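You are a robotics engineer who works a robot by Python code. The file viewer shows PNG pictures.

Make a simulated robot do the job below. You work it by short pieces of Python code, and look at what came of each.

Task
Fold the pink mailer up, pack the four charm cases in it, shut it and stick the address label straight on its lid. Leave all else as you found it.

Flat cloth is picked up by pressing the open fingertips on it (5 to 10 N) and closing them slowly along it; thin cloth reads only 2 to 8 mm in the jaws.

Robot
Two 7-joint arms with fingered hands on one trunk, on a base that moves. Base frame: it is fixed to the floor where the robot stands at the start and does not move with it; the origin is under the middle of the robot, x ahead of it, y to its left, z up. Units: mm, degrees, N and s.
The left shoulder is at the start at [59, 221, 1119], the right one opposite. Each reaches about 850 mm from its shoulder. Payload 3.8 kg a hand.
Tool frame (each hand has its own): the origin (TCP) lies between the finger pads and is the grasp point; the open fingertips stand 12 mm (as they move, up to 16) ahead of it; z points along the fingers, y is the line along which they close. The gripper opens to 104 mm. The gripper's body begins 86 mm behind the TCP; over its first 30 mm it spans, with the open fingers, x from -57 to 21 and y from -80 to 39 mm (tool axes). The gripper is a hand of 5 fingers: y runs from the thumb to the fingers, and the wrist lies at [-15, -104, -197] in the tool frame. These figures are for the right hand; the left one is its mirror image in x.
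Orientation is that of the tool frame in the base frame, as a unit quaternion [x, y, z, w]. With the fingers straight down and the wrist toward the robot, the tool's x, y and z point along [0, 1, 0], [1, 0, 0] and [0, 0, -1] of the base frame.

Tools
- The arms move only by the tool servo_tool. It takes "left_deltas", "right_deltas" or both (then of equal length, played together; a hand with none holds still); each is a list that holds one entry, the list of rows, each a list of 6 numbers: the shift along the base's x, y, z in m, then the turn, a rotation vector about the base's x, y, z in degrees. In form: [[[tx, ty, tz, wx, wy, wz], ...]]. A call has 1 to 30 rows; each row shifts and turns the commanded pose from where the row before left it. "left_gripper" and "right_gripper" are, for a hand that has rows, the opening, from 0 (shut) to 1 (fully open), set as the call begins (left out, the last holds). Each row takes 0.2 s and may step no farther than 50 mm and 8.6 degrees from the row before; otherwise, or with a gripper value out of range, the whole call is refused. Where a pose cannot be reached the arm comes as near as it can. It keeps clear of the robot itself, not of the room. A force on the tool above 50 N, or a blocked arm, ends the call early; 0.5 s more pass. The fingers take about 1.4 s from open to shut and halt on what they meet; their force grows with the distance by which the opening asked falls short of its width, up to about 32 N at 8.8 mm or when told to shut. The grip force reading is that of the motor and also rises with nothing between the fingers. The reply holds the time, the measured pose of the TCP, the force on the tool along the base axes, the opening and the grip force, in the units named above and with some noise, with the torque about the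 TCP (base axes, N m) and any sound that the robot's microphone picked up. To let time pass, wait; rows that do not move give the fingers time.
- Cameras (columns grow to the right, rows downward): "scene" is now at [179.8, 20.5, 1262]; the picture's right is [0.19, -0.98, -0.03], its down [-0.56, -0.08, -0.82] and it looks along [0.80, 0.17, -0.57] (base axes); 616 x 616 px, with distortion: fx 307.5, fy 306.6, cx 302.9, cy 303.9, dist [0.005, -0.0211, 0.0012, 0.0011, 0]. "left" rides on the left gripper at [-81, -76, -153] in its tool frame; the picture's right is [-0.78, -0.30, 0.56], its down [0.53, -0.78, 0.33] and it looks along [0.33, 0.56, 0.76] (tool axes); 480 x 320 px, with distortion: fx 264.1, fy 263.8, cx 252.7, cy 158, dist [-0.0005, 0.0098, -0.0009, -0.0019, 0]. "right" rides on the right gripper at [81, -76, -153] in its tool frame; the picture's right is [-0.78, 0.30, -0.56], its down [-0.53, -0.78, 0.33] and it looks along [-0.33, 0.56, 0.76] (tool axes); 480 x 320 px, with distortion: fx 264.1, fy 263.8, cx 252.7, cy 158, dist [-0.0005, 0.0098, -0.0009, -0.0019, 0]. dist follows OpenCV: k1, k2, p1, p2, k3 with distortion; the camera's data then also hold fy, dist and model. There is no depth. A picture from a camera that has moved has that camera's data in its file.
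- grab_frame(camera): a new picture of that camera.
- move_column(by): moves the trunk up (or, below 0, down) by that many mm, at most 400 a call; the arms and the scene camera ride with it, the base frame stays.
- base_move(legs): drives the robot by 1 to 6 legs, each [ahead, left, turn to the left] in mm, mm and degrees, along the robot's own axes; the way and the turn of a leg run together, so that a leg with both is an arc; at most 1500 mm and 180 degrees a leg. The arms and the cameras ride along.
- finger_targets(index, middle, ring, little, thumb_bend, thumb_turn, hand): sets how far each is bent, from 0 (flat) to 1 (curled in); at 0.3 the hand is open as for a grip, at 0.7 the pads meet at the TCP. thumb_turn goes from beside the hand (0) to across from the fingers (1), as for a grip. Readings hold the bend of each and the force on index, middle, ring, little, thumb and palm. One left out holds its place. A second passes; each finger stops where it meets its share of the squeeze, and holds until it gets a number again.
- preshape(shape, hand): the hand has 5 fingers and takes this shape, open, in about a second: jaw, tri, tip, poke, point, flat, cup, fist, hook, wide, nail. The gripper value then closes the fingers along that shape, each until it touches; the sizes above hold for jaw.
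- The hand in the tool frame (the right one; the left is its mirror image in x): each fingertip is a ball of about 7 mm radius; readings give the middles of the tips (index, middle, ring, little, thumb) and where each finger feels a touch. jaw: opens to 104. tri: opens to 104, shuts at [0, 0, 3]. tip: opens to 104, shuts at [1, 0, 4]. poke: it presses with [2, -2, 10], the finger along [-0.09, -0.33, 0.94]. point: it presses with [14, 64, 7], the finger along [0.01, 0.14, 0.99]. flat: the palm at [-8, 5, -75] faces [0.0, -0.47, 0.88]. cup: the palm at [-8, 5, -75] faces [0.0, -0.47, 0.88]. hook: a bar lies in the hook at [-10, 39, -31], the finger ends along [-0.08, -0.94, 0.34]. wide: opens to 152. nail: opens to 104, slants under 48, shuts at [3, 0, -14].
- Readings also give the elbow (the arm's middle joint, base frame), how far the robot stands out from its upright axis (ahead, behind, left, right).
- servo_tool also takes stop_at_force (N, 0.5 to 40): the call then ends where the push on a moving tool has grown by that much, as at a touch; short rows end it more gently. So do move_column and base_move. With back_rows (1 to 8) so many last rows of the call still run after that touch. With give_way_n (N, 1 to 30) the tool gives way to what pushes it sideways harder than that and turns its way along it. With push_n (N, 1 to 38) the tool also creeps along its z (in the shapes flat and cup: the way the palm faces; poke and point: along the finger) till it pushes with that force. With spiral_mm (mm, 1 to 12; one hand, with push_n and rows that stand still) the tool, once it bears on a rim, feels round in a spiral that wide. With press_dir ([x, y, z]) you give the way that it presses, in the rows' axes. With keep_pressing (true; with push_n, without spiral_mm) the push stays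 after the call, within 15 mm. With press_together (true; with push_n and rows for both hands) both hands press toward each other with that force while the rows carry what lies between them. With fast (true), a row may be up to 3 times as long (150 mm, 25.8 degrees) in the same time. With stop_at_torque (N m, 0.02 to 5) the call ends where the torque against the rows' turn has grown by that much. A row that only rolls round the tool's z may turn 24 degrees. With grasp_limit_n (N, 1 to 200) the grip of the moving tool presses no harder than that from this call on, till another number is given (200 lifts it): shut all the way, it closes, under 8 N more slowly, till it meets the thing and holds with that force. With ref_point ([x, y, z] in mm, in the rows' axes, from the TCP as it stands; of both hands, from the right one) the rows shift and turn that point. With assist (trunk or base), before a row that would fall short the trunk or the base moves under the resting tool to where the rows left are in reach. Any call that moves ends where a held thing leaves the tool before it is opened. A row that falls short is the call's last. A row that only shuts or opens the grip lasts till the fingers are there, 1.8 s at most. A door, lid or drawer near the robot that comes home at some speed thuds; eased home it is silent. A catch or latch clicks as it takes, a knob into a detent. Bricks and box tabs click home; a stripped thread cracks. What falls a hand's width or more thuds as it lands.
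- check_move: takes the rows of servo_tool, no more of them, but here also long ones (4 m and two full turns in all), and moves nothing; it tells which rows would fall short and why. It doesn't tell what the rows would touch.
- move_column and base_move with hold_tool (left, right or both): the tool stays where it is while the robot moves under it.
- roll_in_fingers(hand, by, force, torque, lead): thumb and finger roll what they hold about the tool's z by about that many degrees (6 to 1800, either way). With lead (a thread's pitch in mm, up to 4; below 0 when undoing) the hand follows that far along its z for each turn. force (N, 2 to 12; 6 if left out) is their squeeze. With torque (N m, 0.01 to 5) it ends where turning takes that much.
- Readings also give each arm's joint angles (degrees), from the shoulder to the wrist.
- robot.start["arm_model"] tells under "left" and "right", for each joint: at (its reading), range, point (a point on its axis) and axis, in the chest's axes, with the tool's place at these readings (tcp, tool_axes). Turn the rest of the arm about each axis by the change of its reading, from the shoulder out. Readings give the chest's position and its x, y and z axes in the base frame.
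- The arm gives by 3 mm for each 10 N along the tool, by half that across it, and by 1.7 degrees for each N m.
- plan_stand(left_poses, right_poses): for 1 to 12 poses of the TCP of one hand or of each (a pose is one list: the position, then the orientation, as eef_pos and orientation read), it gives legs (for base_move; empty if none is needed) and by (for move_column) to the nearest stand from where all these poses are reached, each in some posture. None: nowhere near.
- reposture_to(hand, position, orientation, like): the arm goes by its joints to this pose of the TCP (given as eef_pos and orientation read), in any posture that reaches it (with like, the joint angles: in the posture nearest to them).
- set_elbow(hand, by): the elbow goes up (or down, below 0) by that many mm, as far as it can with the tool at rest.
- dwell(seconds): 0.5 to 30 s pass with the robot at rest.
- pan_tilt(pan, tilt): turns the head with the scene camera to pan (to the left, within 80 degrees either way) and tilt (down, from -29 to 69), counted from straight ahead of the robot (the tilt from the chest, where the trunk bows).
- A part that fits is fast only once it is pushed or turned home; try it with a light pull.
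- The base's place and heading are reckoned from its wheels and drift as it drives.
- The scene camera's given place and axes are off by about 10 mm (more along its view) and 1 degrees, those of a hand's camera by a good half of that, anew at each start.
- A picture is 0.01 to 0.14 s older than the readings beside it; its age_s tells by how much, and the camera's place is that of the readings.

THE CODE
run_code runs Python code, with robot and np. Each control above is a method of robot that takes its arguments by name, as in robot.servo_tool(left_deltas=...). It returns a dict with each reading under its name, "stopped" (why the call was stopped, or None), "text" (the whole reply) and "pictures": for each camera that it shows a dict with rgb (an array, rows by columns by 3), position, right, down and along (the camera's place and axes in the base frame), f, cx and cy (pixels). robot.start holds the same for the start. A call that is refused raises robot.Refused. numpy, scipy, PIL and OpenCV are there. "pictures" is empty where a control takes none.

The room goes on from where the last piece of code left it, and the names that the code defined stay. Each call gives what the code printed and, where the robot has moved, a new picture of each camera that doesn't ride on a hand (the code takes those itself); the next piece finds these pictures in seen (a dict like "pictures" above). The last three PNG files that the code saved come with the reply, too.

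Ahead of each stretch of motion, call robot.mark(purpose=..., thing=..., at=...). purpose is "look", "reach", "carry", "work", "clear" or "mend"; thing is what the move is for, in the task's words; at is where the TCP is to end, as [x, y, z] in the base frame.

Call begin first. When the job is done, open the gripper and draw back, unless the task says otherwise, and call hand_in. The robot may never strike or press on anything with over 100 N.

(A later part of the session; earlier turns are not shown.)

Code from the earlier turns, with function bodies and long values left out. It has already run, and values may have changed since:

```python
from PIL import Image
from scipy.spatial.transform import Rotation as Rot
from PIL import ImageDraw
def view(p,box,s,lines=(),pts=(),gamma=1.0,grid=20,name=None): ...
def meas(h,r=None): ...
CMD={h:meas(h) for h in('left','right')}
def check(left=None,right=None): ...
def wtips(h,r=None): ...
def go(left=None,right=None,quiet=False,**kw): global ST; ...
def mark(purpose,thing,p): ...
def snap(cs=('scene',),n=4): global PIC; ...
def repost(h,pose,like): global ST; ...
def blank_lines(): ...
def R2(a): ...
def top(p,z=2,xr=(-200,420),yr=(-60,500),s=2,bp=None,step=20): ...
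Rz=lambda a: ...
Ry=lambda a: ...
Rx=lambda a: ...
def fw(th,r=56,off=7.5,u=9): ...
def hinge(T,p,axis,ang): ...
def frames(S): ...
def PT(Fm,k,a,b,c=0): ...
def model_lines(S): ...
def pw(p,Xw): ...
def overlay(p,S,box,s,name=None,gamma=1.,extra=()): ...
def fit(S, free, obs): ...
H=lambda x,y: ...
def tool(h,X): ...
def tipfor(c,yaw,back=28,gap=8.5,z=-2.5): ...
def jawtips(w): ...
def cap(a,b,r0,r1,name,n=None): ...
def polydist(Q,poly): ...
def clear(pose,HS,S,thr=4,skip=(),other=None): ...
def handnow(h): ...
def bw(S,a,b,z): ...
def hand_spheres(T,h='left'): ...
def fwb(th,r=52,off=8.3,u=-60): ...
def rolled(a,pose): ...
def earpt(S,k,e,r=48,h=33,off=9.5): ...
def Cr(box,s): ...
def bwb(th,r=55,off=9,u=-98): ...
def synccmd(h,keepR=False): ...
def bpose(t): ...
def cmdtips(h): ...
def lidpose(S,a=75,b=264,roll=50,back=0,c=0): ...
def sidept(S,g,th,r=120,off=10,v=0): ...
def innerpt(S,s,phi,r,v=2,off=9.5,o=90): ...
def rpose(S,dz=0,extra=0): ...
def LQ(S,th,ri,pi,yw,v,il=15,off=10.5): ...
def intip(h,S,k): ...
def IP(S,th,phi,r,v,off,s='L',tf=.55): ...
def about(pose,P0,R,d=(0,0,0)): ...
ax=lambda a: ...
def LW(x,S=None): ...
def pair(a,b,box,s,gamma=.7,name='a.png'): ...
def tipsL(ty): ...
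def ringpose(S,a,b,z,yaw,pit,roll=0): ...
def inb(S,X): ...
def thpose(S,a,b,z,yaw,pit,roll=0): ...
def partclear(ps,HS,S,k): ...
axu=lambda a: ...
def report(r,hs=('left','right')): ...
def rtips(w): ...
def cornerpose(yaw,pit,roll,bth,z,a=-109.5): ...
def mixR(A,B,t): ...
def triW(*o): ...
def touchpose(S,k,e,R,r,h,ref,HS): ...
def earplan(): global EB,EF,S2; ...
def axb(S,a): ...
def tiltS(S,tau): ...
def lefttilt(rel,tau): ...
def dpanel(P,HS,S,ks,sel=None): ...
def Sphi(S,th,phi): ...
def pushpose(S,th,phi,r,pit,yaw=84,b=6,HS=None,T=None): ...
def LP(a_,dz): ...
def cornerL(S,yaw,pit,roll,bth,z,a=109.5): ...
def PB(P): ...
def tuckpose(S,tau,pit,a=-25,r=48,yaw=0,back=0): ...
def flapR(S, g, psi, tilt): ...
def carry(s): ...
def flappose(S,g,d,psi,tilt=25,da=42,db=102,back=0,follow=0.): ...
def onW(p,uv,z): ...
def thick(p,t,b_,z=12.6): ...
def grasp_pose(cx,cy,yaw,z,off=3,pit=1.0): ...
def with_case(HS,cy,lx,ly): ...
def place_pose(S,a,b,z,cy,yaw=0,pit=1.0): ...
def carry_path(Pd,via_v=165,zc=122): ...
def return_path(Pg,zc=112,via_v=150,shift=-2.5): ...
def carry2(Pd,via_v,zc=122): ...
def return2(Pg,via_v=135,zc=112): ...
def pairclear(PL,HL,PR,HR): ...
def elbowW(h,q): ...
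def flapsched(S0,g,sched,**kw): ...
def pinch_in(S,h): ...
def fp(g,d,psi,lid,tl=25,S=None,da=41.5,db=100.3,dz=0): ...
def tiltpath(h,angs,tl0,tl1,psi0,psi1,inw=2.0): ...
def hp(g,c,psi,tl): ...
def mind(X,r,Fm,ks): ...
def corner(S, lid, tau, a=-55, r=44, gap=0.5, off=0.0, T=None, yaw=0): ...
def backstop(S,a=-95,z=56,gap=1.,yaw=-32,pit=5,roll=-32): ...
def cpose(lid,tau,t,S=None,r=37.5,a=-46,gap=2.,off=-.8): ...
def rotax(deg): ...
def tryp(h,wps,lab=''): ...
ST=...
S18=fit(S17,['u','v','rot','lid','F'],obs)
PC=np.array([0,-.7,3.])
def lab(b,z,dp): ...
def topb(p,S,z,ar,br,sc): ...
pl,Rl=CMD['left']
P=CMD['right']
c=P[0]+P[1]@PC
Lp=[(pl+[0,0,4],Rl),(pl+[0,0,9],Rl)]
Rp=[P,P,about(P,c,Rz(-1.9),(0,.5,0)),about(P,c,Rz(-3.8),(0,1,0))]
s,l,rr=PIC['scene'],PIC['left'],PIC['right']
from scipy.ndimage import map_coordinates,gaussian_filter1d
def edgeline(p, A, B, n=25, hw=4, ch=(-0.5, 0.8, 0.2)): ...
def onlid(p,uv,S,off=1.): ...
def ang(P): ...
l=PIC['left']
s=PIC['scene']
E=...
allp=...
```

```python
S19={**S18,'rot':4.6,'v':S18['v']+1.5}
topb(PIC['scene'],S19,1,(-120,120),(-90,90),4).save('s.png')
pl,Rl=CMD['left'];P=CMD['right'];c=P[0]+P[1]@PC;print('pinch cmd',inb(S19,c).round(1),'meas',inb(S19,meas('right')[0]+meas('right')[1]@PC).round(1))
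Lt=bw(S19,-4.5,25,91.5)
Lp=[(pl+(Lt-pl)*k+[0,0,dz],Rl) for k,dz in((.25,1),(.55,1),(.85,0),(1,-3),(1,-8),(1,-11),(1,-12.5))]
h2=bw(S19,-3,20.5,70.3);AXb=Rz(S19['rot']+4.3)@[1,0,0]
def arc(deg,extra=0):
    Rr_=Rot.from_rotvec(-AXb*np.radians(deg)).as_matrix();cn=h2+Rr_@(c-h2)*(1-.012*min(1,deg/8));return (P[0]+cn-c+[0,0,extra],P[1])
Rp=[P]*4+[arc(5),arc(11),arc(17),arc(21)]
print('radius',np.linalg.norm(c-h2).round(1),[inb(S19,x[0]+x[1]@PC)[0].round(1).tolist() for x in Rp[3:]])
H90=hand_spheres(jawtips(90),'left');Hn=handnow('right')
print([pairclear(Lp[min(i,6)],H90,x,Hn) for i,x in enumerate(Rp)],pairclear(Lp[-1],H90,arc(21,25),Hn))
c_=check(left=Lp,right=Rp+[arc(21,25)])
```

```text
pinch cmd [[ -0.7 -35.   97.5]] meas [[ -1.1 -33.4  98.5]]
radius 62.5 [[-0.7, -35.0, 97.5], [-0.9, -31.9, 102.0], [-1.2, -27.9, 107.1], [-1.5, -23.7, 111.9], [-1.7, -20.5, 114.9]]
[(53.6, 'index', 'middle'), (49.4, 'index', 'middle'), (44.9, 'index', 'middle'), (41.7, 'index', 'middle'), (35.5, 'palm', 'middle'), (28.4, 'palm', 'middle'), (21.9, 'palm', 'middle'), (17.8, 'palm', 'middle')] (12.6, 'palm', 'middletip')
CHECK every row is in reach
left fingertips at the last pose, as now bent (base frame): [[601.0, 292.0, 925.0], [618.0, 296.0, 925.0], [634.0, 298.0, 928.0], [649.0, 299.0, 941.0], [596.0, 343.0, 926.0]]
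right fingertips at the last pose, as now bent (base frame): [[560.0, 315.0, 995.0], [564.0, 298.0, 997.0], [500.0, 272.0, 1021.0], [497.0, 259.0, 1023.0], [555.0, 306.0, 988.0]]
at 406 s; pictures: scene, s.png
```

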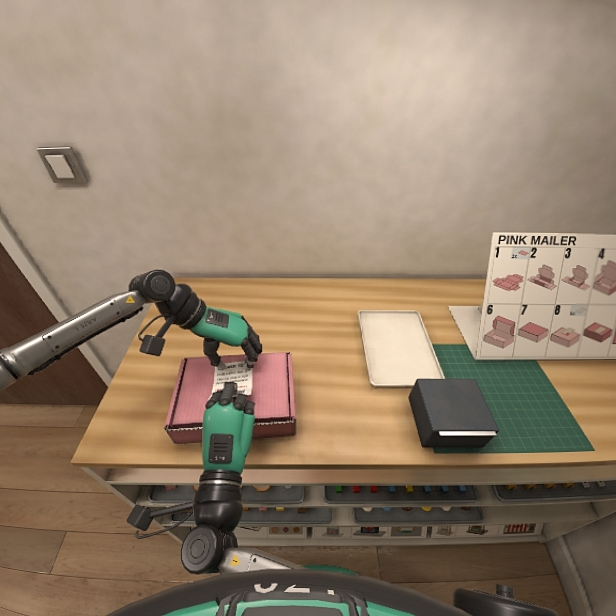

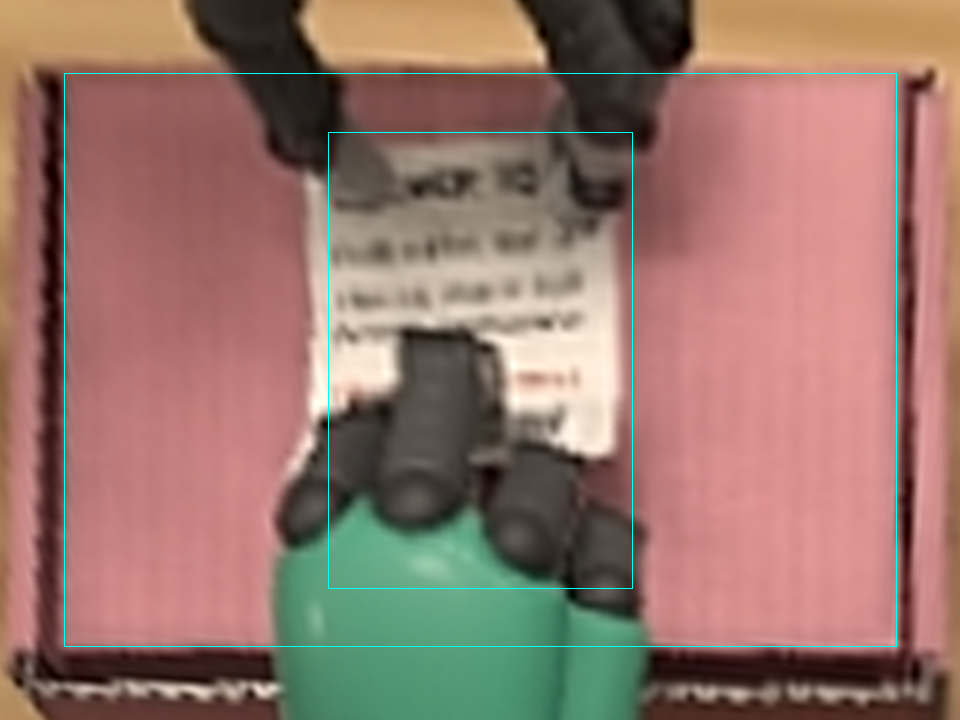

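```python
Lt=bw(S19,-4.5,30,91.5)
Lp=[(pl+(Lt-pl)*k+[0,0,dz],Rl) for k,dz in((.25,1),(.55,1),(.85,0),(1,-3),(1,-8),(1,-11),(1,-12.5))]
mark('mend','address label',Rp[-1][0])
r=go(left=Lp,right=Rp,left_gripper=90/104,right_gripper=0,grasp_limit_n=12)
print(inb(S19,wtips('left')).round(1))
snap(('scene','right','left'),4);s,l,rr=PIC['scene'],PIC['left'],PIC['right']
view(PIC['right'],(80,120,360,320),4,grid=10,gamma=.6,name='r.png');view(PIC['left'],(180,40,480,320),4,grid=10,name='l2.png')
```

```text
t 408.1 stopped: None
  > left_touch: [-, [14.8, 51.8, 11.8], -, -, [0.2, -49.9, 10.9]]
  > right_touch: [[7.3, -2.0, 2.9], [-8.9, -0.9, 3.1], -, -, [-0.8, -1.0, 3.0]]
  > left joints allow a turn about the tool's z of: [320.0, -60.0]
  > right joints allow a turn about the tool's z of: [20.0, -240.0]
left W [291.2 150.1  82.6] err [ 0.6 -0.3  3.6] [ 0.2 -0.7  0.2] F [ 0.1 -0.6  4.9] w 91.8 ff [0.0, 4.3, 0.0, 0.1, 0.7, 0.0] q [ 42  44 -56  88 -91  63 121]
right W [296.5  99.6 119.7] err [-0.9  1.6  1.2] [-0.3  0.2  0.2] F [0.9 0.2 1.1] w 0.2 ff [5.8, 5.4, 0.1, 0.0, 10.9, 0.1] q [ 11  -1 -73  79 -91 -73 102]
[[ 46.   24.3  76.6]
 [ 47.   41.3  77. ]
 [ 48.2  56.7  81.9]
 [ 47.9  73.5  98. ]
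 [-53.5  28.7  76.4]]
at 408 s; pictures: scene, r.png, l2.png
```

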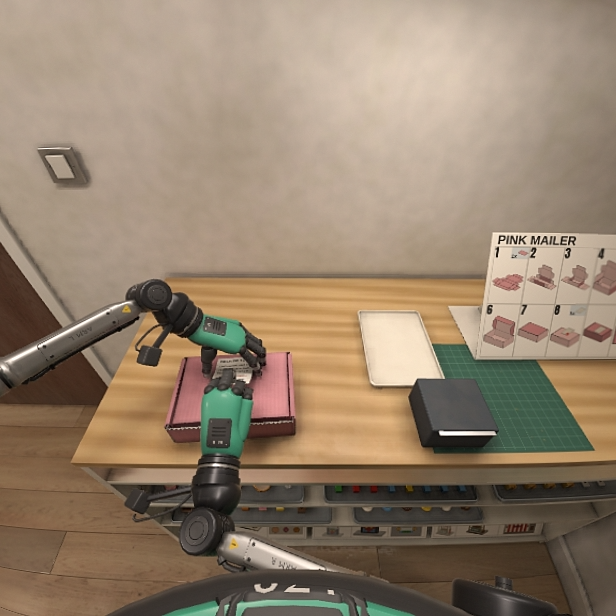

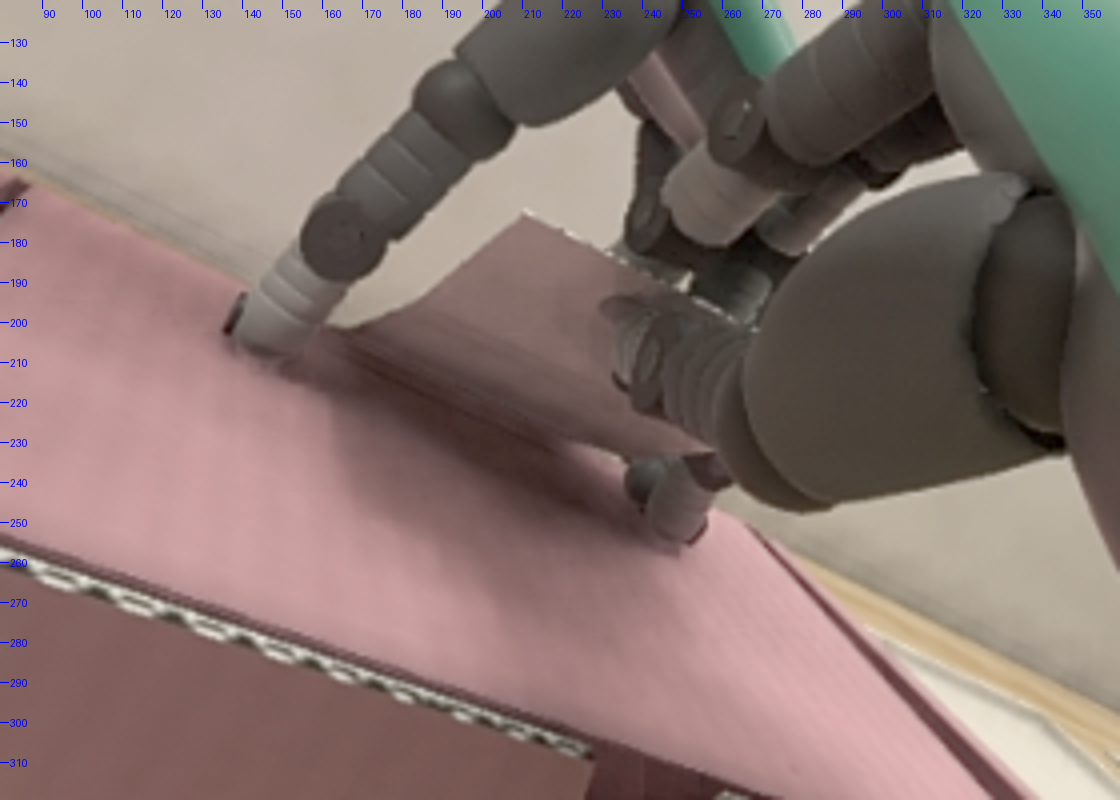

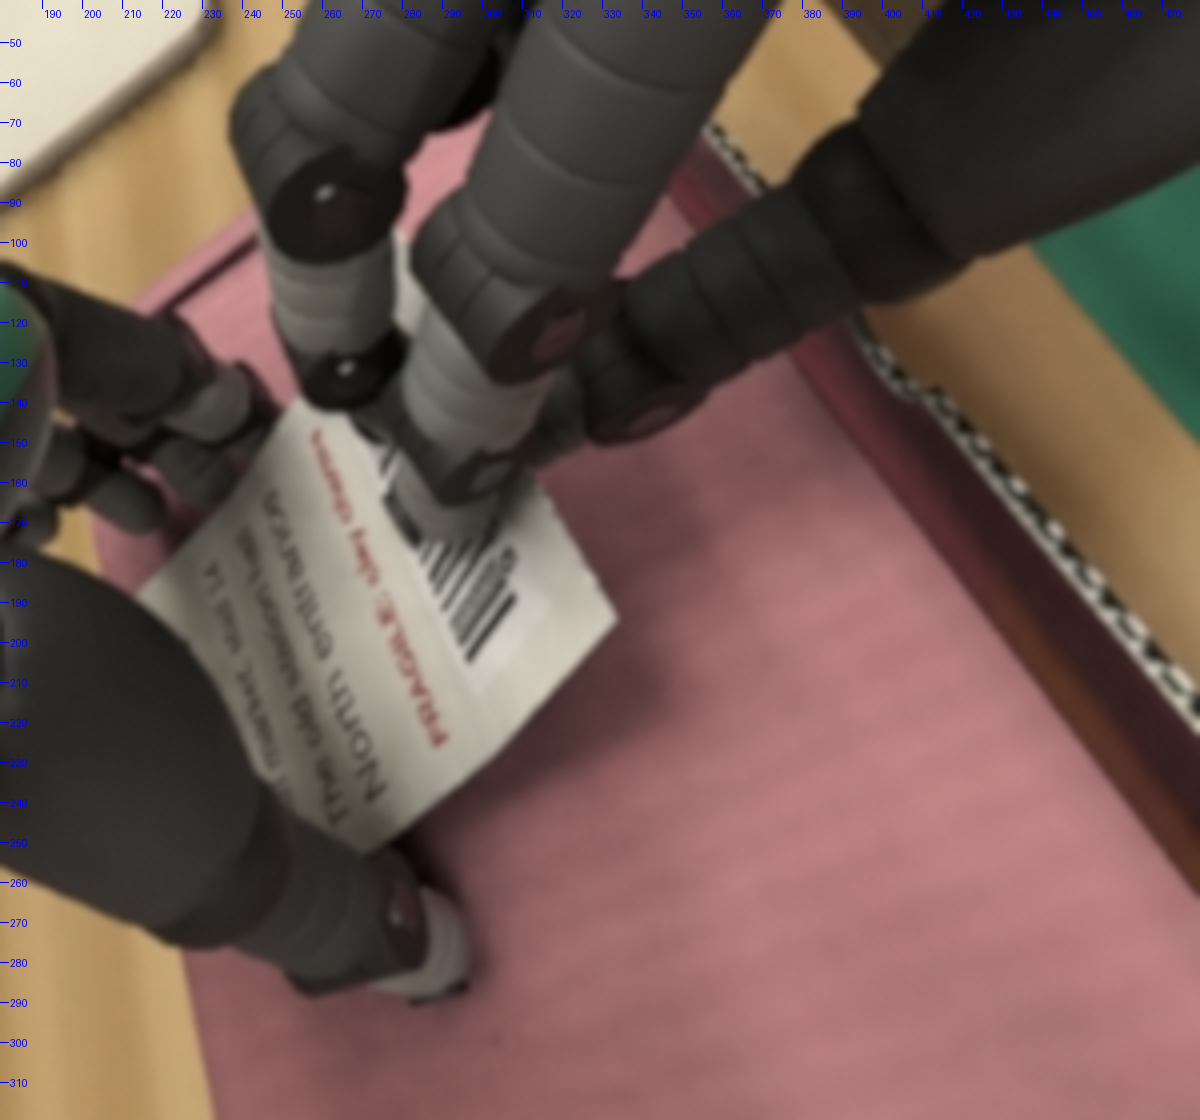

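```python
for k,v in {'NearL':[(l,334.3,194.3),(rr,210.7,172.5)],'k1L':[(l,302,229),(rr,185,193.5)],'k2L':[(l,270.5,252.5),(rr,167,201)]}.items():
    X,e=triW(*v);print(k,inb(S19,X).round(1),e)
view(PIC['right'],(130,160,270,260),8,grid=10,gamma=.7,name='r.png');view(PIC['scene'],(195,340,275,400),12,grid=10,name='s.png')
```

```text
NearL [[-41.  -30.2 121.3]] [0.0, 0.0]
k1L [[-40.6  -2.1  98.4]] [0.3, 0.3]
k2L [[-40.5  29.1  82.1]] [0.6, 0.6]
at 408 s; pictures: r.png, s.png
```

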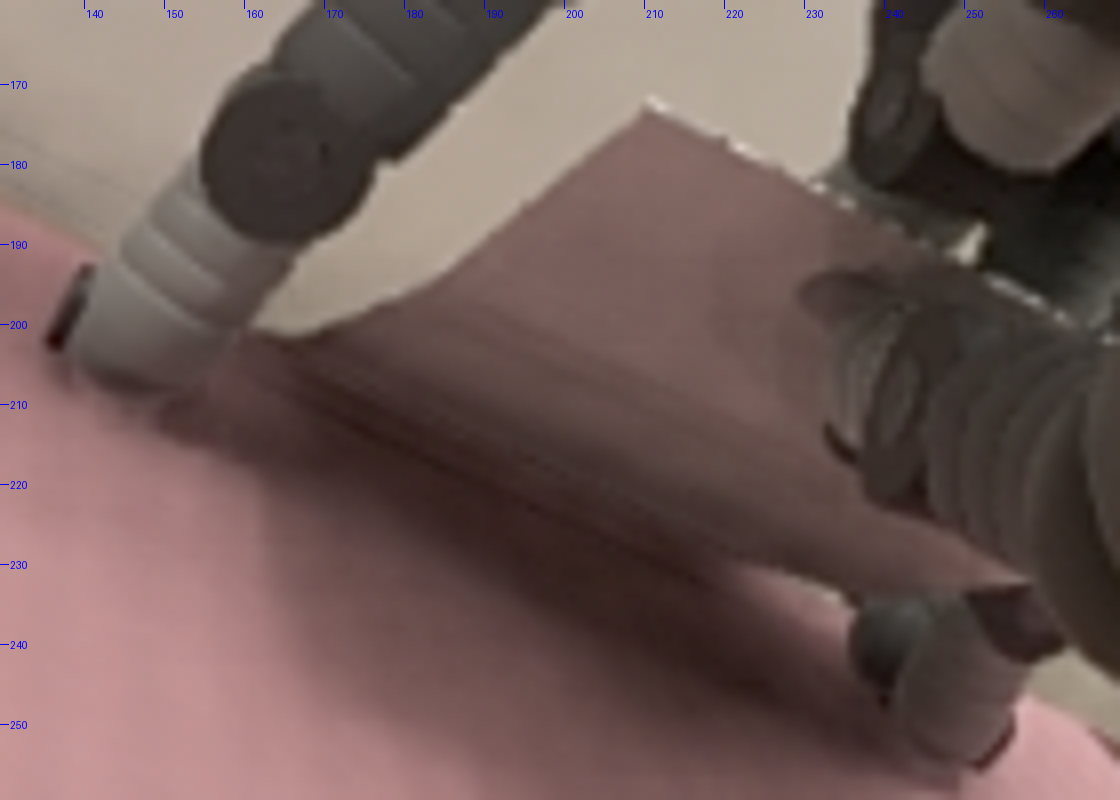

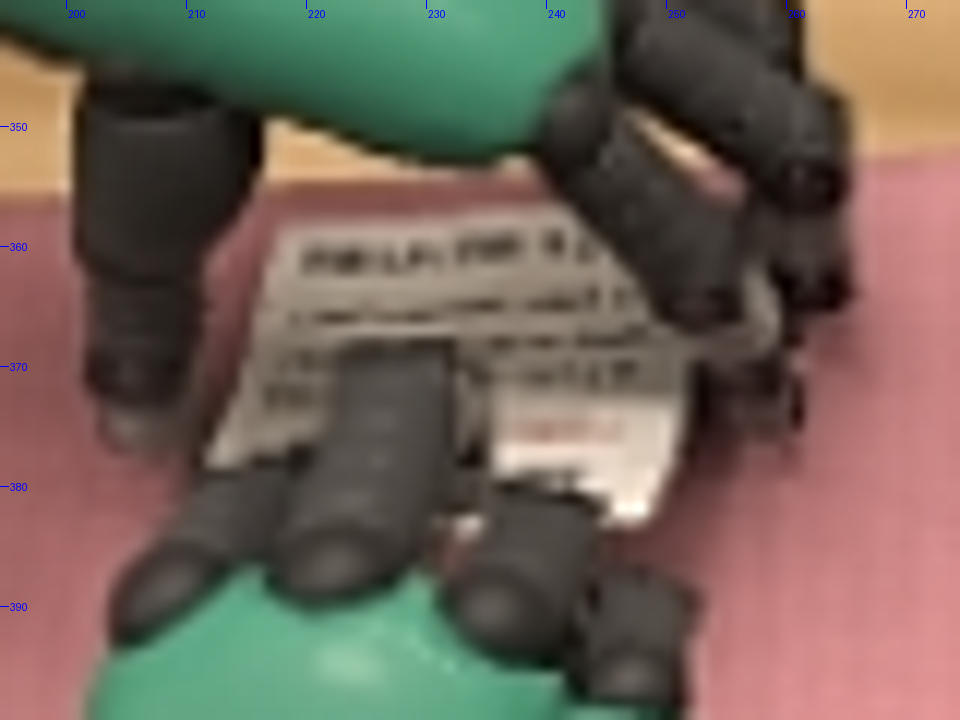

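```python
pl,Rl=CMD['left'];Pn=CMD['right']
sh=Rz(S19['rot'])@[2.2,0,0]
Rp=[(x[0]+sh*k,x[1]) for x,k in((arc(17),.4),(arc(11),.8),(arc(5),1),(arc(0),1),((P[0]+[0,-.5,-2.5],P[1]),1))]
Lt=bw(S19,0,42,100)
Lp=[(pl+[0,0,4],Rl),(pl+[0,1,10],Rl),(pl+(Lt-pl)*[.5,.5,.8],Rl),(Lt,Rl)]
mark('carry','address label',Rp[-1][0])
r=go(left=Lp,right=Rp,right_gripper=0)
snap(('scene','right','left'),10);s,l,rr=PIC['scene'],PIC['left'],PIC['right']
topb(l,S19,1,(-120,120),(-90,90),4).save('l.png');view(PIC['left'],(180,40,480,320),4,grid=10,name='l2.png');view(PIC['right'],(80,120,360,320),4,grid=10,gamma=.6,name='r.png')
```

```text
NEW {'stopped in row 4 (left hand)': 'the held thing left the tool; the commanded pose is now the measured one'}
t 409.2 stopped: stopped in row 4 (left hand): the held thing left the tool; the commanded pose is now the measured one
  > right_touch: [[7.7, -1.9, 2.4], [-8.8, -0.1, 3.6], -, -, [0.5, -1.1, 2.9]]
  > left joints allow a turn about the tool's z of: [320.0, -30.0]
  > right joints allow a turn about the tool's z of: [20.0, -240.0]
  > stopped in row 4 (left hand): the held thing left the tool; the commanded pose is now the measured one
left W [290.8 151.5  86.5] err [ -3.3 -11.1 -13.5] [-0.  -0.2  0.1] F [ 0.3 -0.8 -0.5] w 91.7 ff [0.1, 0.1, 0.1, 0.0, 0.1, 0.0] q [ 43  44 -56  88 -91  63 122]
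right W [298.8  94.3 112.2] err [-3.1 11.  13.6] [-0.3  0.1  0.1] F [ 0.3 -0.6 -0.2] w 0.2 ff [5.8, 5.3, 0.0, 0.0, 10.9, 0.0] q [ 10   0 -74  79 -91 -74 104]
at 409 s; pictures: scene, l.png, l2.png, r.png
```

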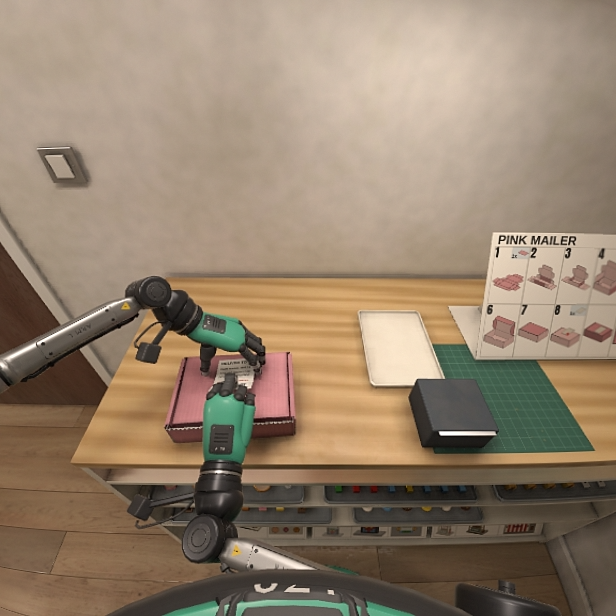

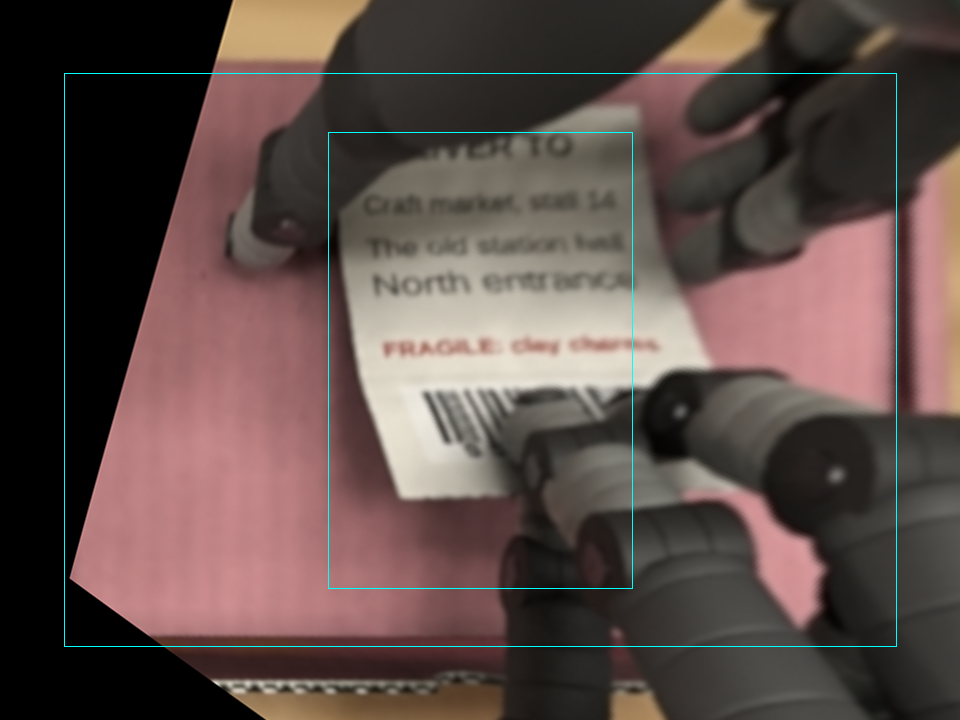

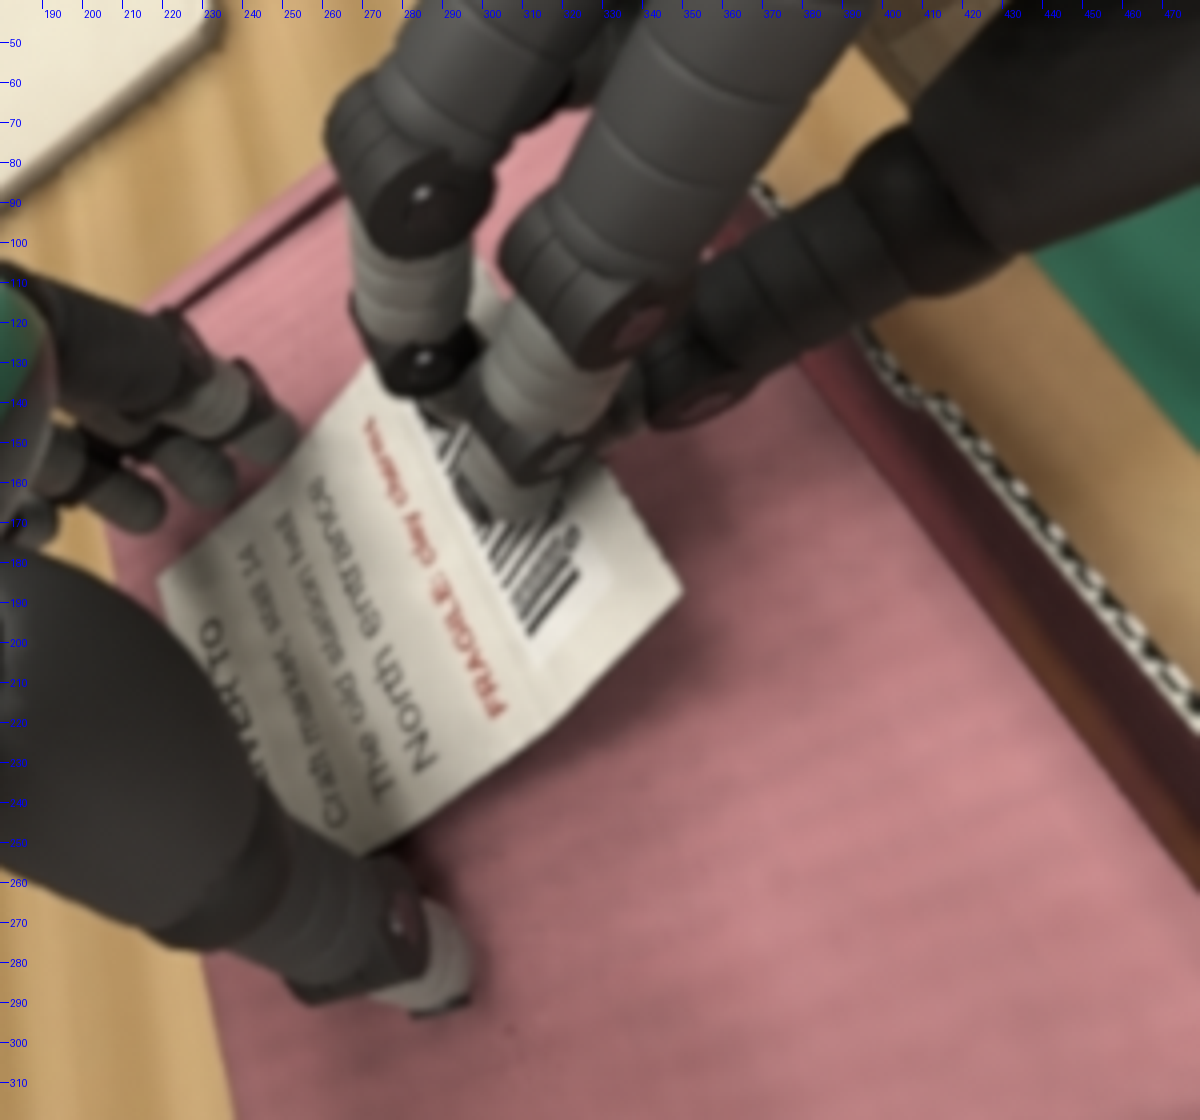

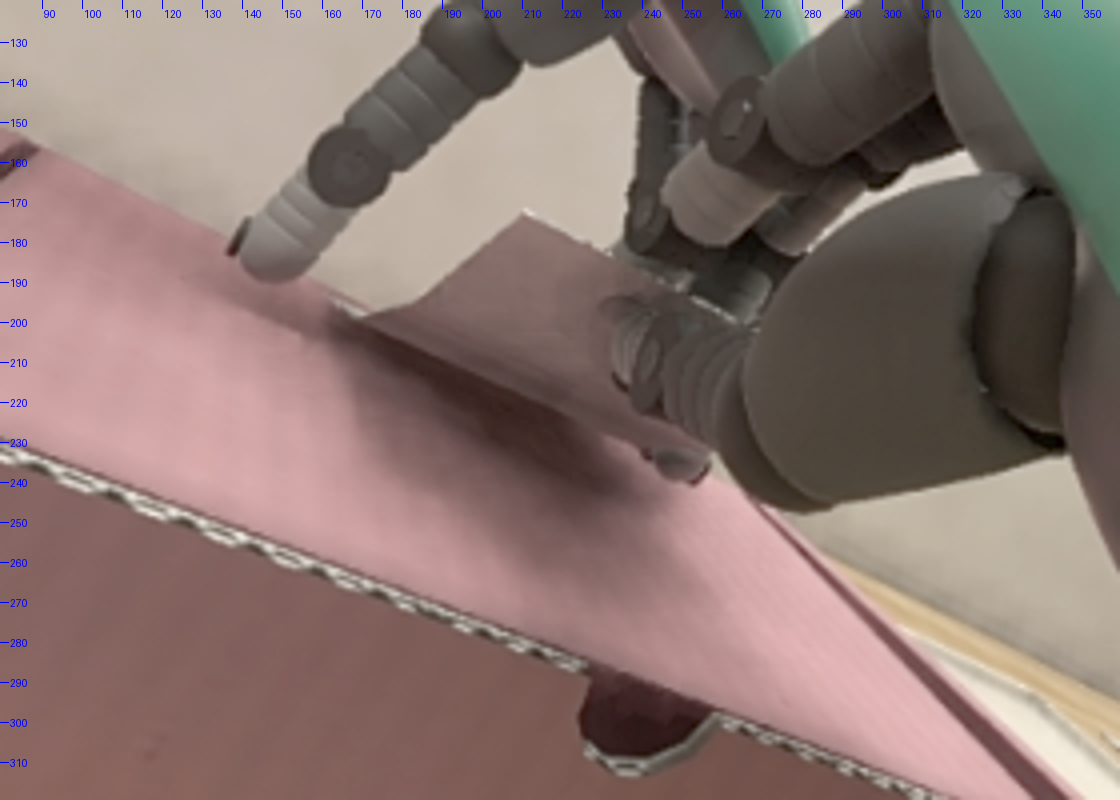

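```python
Rr_keep=P[1];Rl_keep=Rl
synccmd('right');synccmd('left')
print(np.degrees(Rot.from_matrix(CMD['right'][1]@Rr_keep.T).as_rotvec()).round(2))
Rcur=CMD['right'][1];pl,Rl=CMD['left']
sh=Rz(S19['rot'])@[1.8,0,0]
Rp=[(x[0]+sh,Rcur) for x in(arc(6),arc(0),(P[0]+[0,-.3,-2.0],P[1]))]
print([inb(S19,x[0]+x[1]@PC)[0].round(1).tolist() for x in [CMD['right']]+Rp])
Lt=bw(S19,0,42,99)
Lp=[(pl+(Lt-pl)*[.3,.3,.5],Rl),(pl+(Lt-pl)*[.7,.7,.9],Rl),(Lt,Rl)]
r=go(left=Lp,right=Rp,right_gripper=0,left_gripper=86/104)
snap(('scene','right','left'),10);s,l,rr=PIC['scene'],PIC['left'],PIC['right']
topb(l,S19,1,(-120,120),(-90,90),4).save('l.png');view(PIC['left'],(180,40,480,320),4,grid=10,name='l2.png');view(PIC['right'],(80,120,360,320),4,grid=10,gamma=.6,name='r.png')
```

```text
right cmd-meas [ 0.4 -0.8 -0.1] resid 1.1
left cmd-meas [ 0.3 -0.8  0.5] resid 1.0
[-0.29  0.08  0.08]
[[-0.4, -25.1, 108.5], [0.8, -31.2, 102.8], [1.1, -35.0, 97.5], [1.1, -35.3, 95.5]]
t 410.2 stopped: None
  > right_touch: [[7.7, -1.7, 3.1], [-9.5, 0.4, 3.2], -, -, [0.5, -2.0, 3.4]]
  > left joints allow a turn about the tool's z of: [320.0, -30.0]
  > right joints allow a turn about the tool's z of: [20.0, -230.0]
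left W [294.4 163.8  99.9] err [0.3 1.1 0.9] [0. 0. 0.] F [-0.6 -0.5  0.9] w 87.3 ff [0.0, 0.0, 0.0, 0.0, 0.0, 0.0] q [ 45  43 -56  86 -90  65 122]
right W [300.8  85.3  99.5] err [-0.6  1.8  0.4] [0.  0.1 0.1] F [-0.  -0.8  0.6] w 0.2 ff [5.8, 5.4, 0.1, 0.0, 11.0, 0.0] q [  9   0 -75  77 -92 -75 106]
at 410 s; pictures: scene, l.png, l2.png, r.png
```

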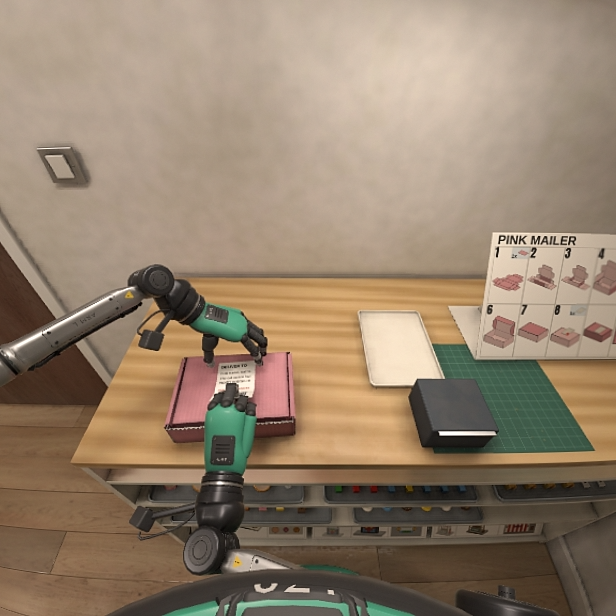

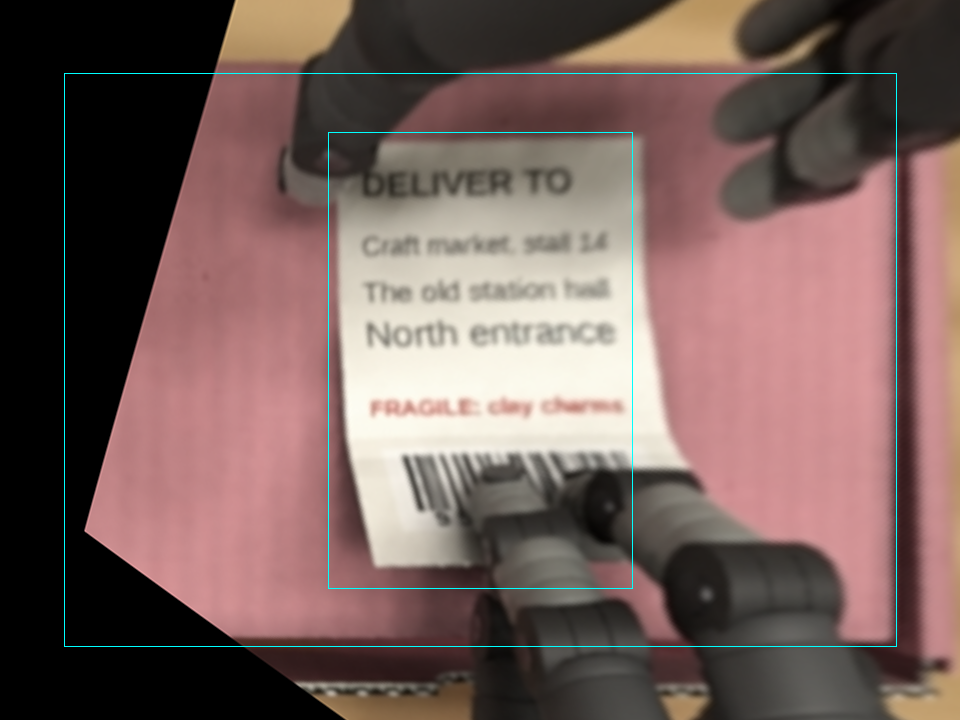

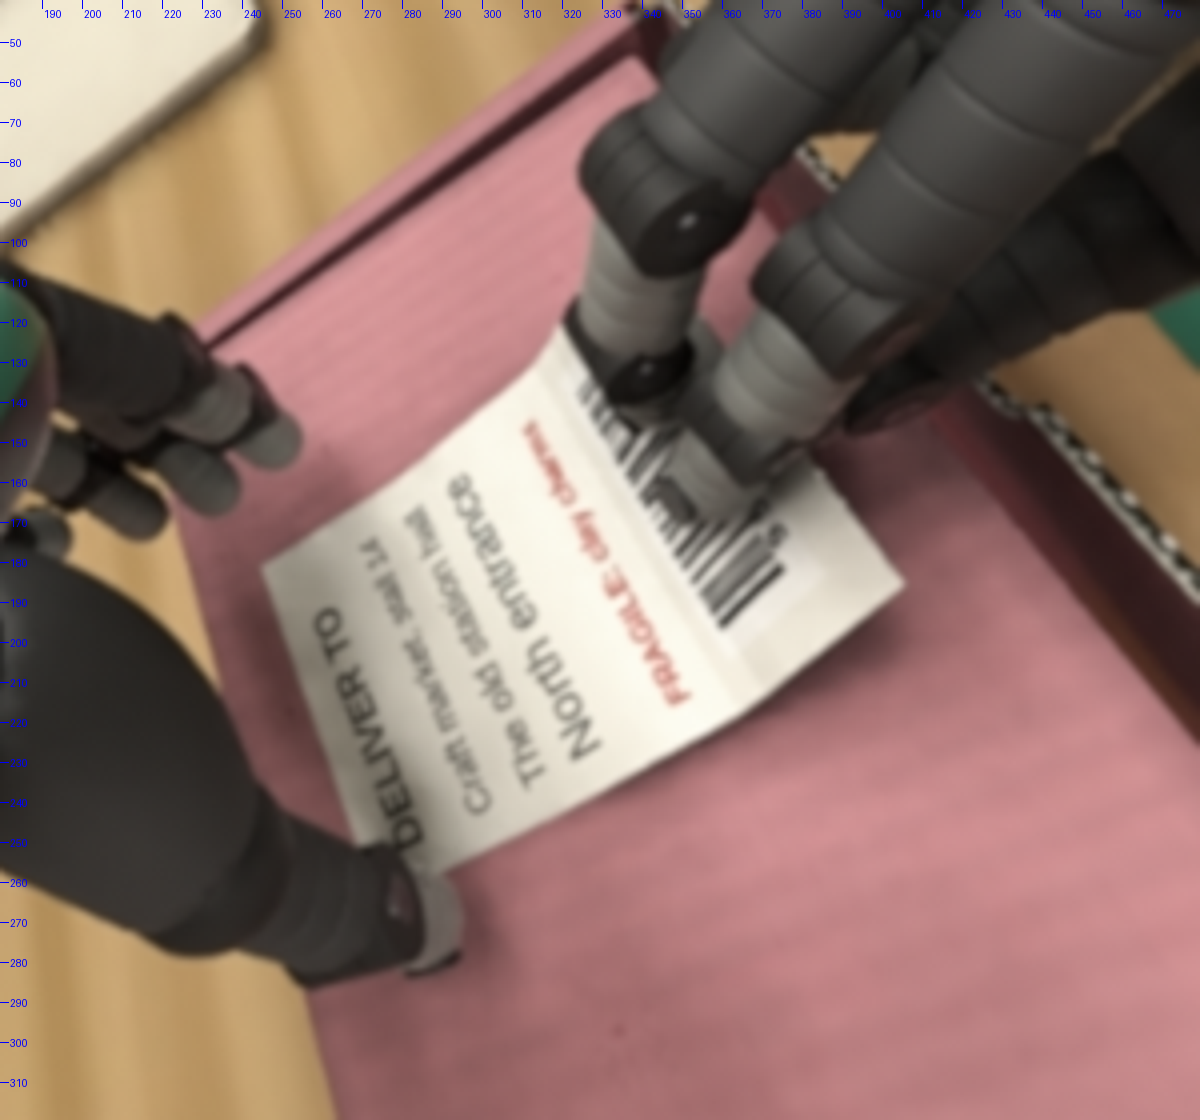

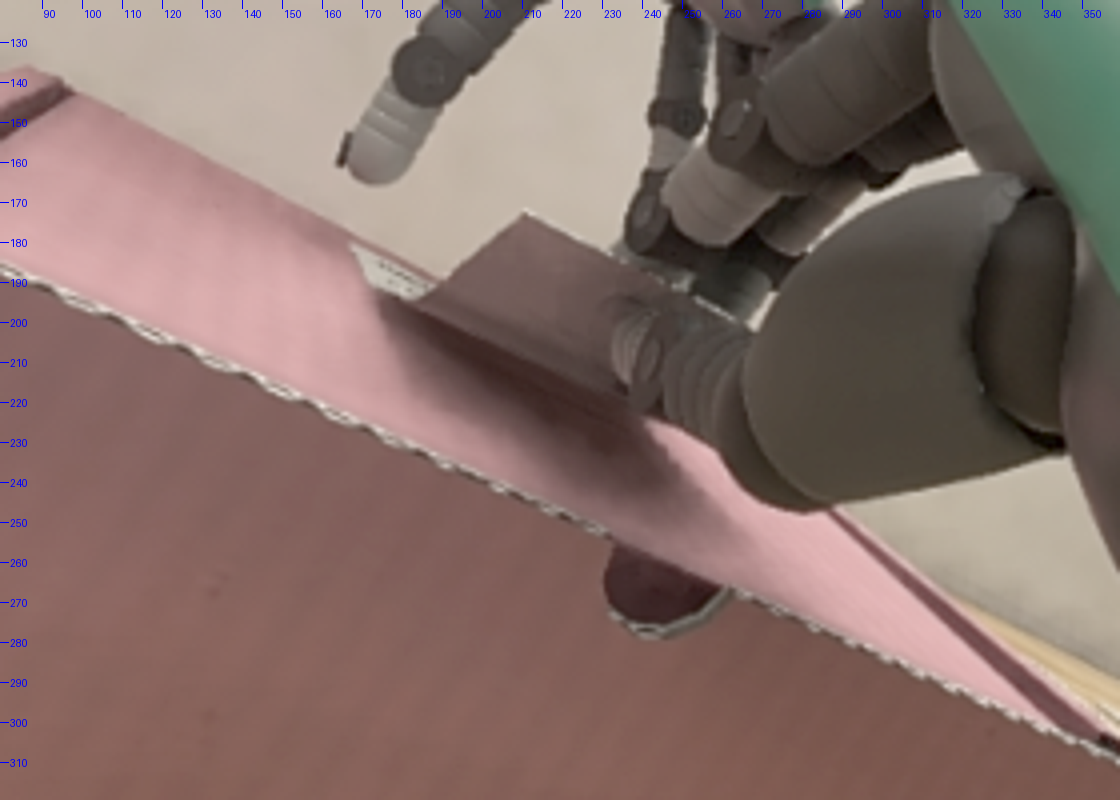

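```python
pl,Rl=CMD['left'];Lt=bw(S19,2,37.5,87.5)
Lp=[(pl+(Lt-pl)*k,Rl) for k in(.15,.3,.5,.7,.87,1)]
mark('work','address label',Lt+[0,0,-5])
r=go(left=Lp,left_gripper=0,grasp_limit_n=28)
print(ST['left_fingertips'],ST['left_grasp_force'])
pl,Rl=CMD['left']
r=go(left=[(pl,Rl)]*5,push_n=8,keep_pressing=True)
print(ST['left_fingertips'],inb(S19,wtips('left')).round(1),ST.get('heard'))
snap(('scene','right','left'),10);s,l,rr=PIC['scene'],PIC['left'],PIC['right']
topb(l,S19,1,(-120,120),(-90,90),4).save('l.png');view(PIC['right'],(80,120,360,320),4,grid=10,gamma=.6,name='r.png')
```

```text
t 411.9 stopped: None
  > right_touch: [[8.0, -2.4, 3.0], [-9.0, 0.3, 2.8], -, -, [0.2, -0.9, 3.3]]
  > left joints allow a turn about the tool's z of: [320.0, -30.0]
left W [296.9 160.   87.5] err [0.5 1.7 0. ] [ 0.   0.1 -0. ] F [ 0.  -0.6 -0.5] w 41.5 ff [0.0, 0.0, 0.0, 0.0, 0.0, 0.0] q [ 44  43 -56  86 -91  64 122]
[[-6.2, 27.9, 3.9], [10.8, 26.1, 4.1], [27.2, 25.0, -0.3], [41.6, 23.9, -11.7], [0.4, -28.5, 2.5]] 0.1
  NEW {'left_still pressing with': 8}
t 413.6 stopped: None
  > left_mean force: [-0.74, 1.71, 6.73]
  > right_mean force: [0.41, -0.07, -0.03]
  > right_touch: [[8.9, -1.1, 3.2], [-10.4, -0.4, 2.6], -, -, [0.2, -1.0, 3.3]]
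  > left joints allow a turn about the tool's z of: [320.0, -60.0]
left W [295.5 158.6  83.2] err [-0.9  0.2 -4.3] [-0.1  0.3 -0. ] F [-0.3 -0.5  6.1] w 0.1 ff [0.0, 0.0, 0.1, 0.0, 0.0, 0.0] q [ 44  42 -57  85 -91  64 121]
[[-6.7, 2.1, 4.0], [11.1, 0.6, 3.3], [27.1, 4.0, 0.4], [41.5, 6.2, -11.9], [1.6, -4.7, 2.1]] [[ 3.3 31.1 77.7]
 [ 1.6 48.9 78.4]
 [ 4.8 64.9 81.2]
 [ 6.9 79.4 93.4]
 [-3.6 39.3 79.6]] None
at 414 s; pictures: scene, l.png, r.png
```

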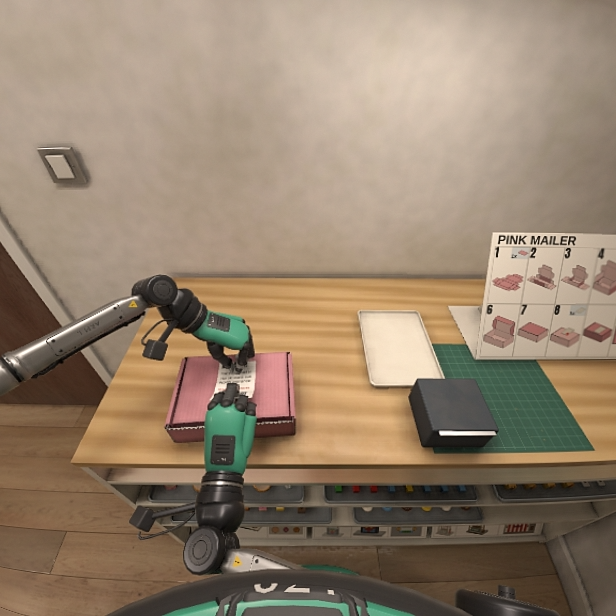

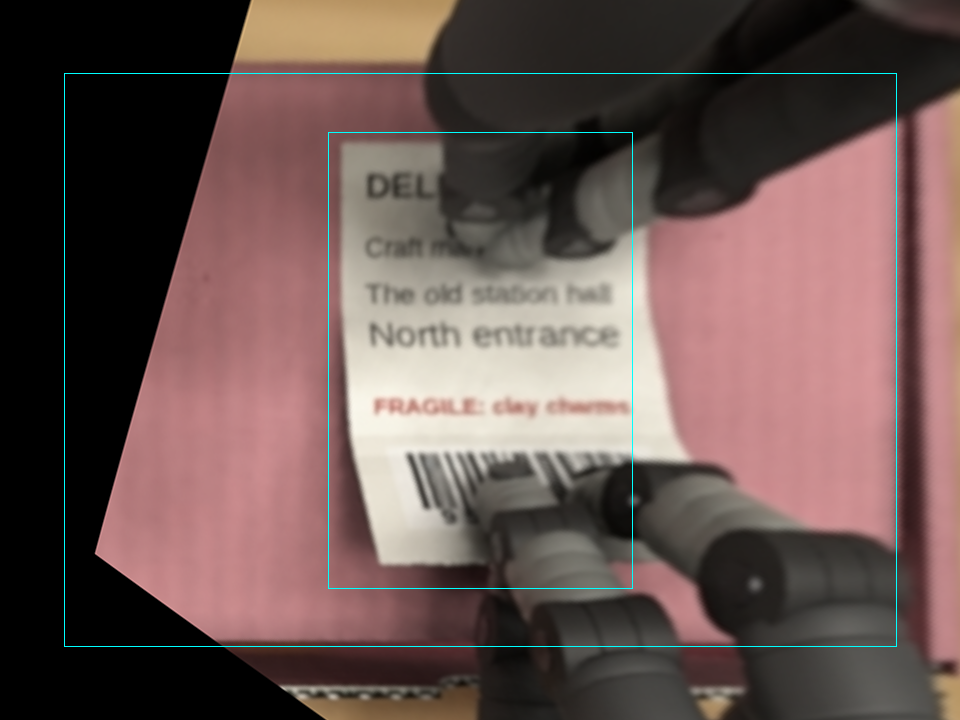

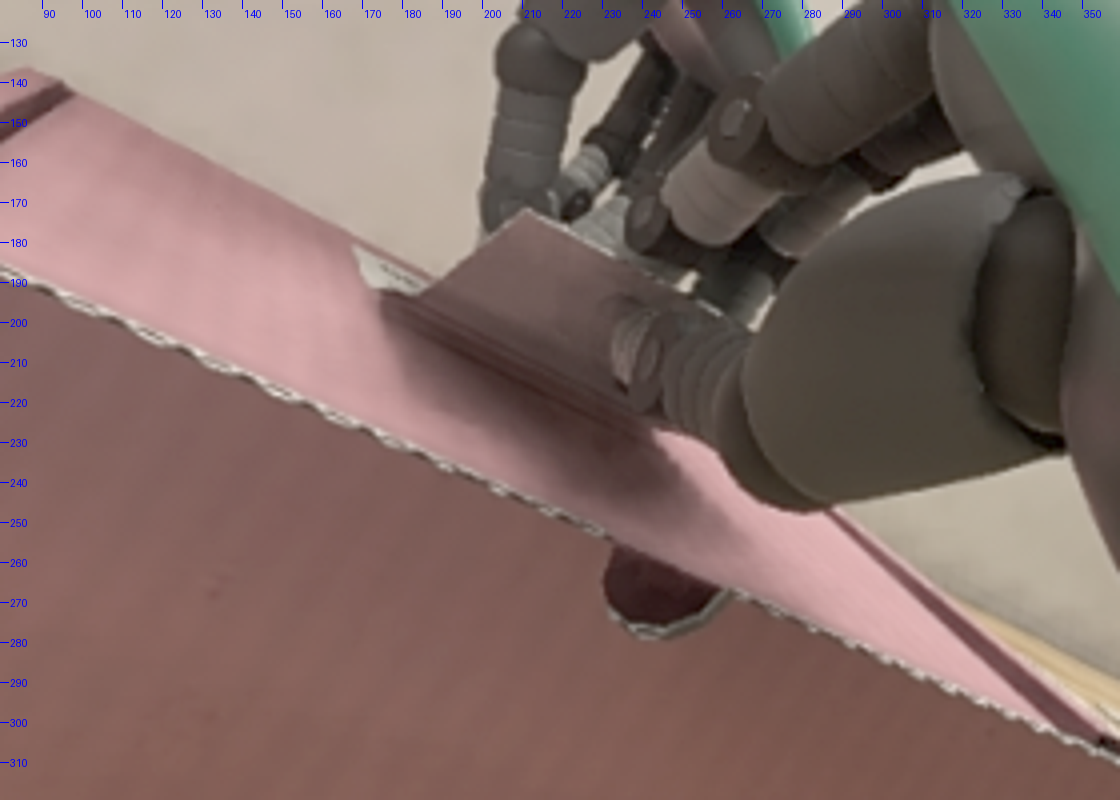

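```python
p,R=CMD['right'];zt=R[:,2]
Rp=[(p+[0,0,2],R),(p+[0,0,4]-zt*2,R),(p+[0,0,4]-zt*10,R),(p+[0,0,4]-zt*22,R),(p+[0,0,5]-zt*38,R)]
H14=hand_spheres(np.array([[-8,14,4],[9,14,3.5],[25,-5,-65],[37,-5,-70],[0,-15,2]]),'right')
print([dpanel(x,H14,S19,['lid','F']) for x in Rp])
c_=check(right=Rp)
mark('clear','address label',Rp[-1][0])
r=go(right=Rp,right_gripper=14/104);report(ST,['left'])
snap(('scene','right','left'),6);s,l,rr=PIC['scene'],PIC['left'],PIC['right']
topb(l,S19,1,(-120,120),(-90,90),4).save('l.png');view(PIC['right'],(80,120,360,320),4,grid=10,gamma=.6,name='r.png')
```

```text
[(7.6, 'thumb', 'F[-4.0, -159.0]'), (9.7, 'thumb', 'F[-4.0, -160.0]'), (12.1, 'thumb', 'F[-3.0, -162.0]'), (17.6, 'thumb', 'F[-4.0, -169.0]'), (29.5, 'thumbtip', 'F[-3.0, -180.0]')]
CHECK every row is in reach
right fingertips at the last pose, as now bent (base frame): [[513.0, 303.0, 974.0], [515.0, 285.0, 975.0], [453.0, 260.0, 1000.0], [450.0, 247.0, 1002.0], [508.0, 294.0, 966.0]]
  NEW {'left_still pressing with': 8}
t 415.1 stopped: None
  > right_touch: [-, -, -, -, [1.6, -12.3, 2.9]]
  > right joints allow a turn about the tool's z of: [0.0, -240.0]
right W [301.8  51.6 124.9] err [-0.5  1.3  2.3] [0.  0.1 0.1] F [0.4 0.5 0.3] w 18.0 ff [0.0, 0.0, 0.0, 0.0, 0.6, 0.0] q [  6   2 -76  86 -94 -76 100]
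  NEW {'left_still pressing with': 8}
t 415.1 stopped: None
  > right_touch: [-, -, -, -, [1.6, -12.3, 2.9]]
  > right joints allow a turn about the tool's z of: [0.0, -240.0]
left W [297.7 159.2  81.7] err [ 1.3  0.8 -5.8] [ 0.1 -0.   0.1] F [ 0.4 -0.7  6.5] w 0.1 ff [0.0, 0.1, 0.0, 0.1, 0.0, 0.0] q [ 43  42 -56  85 -91  63 121]
at 416 s; pictures: scene, l.png, r.png
```

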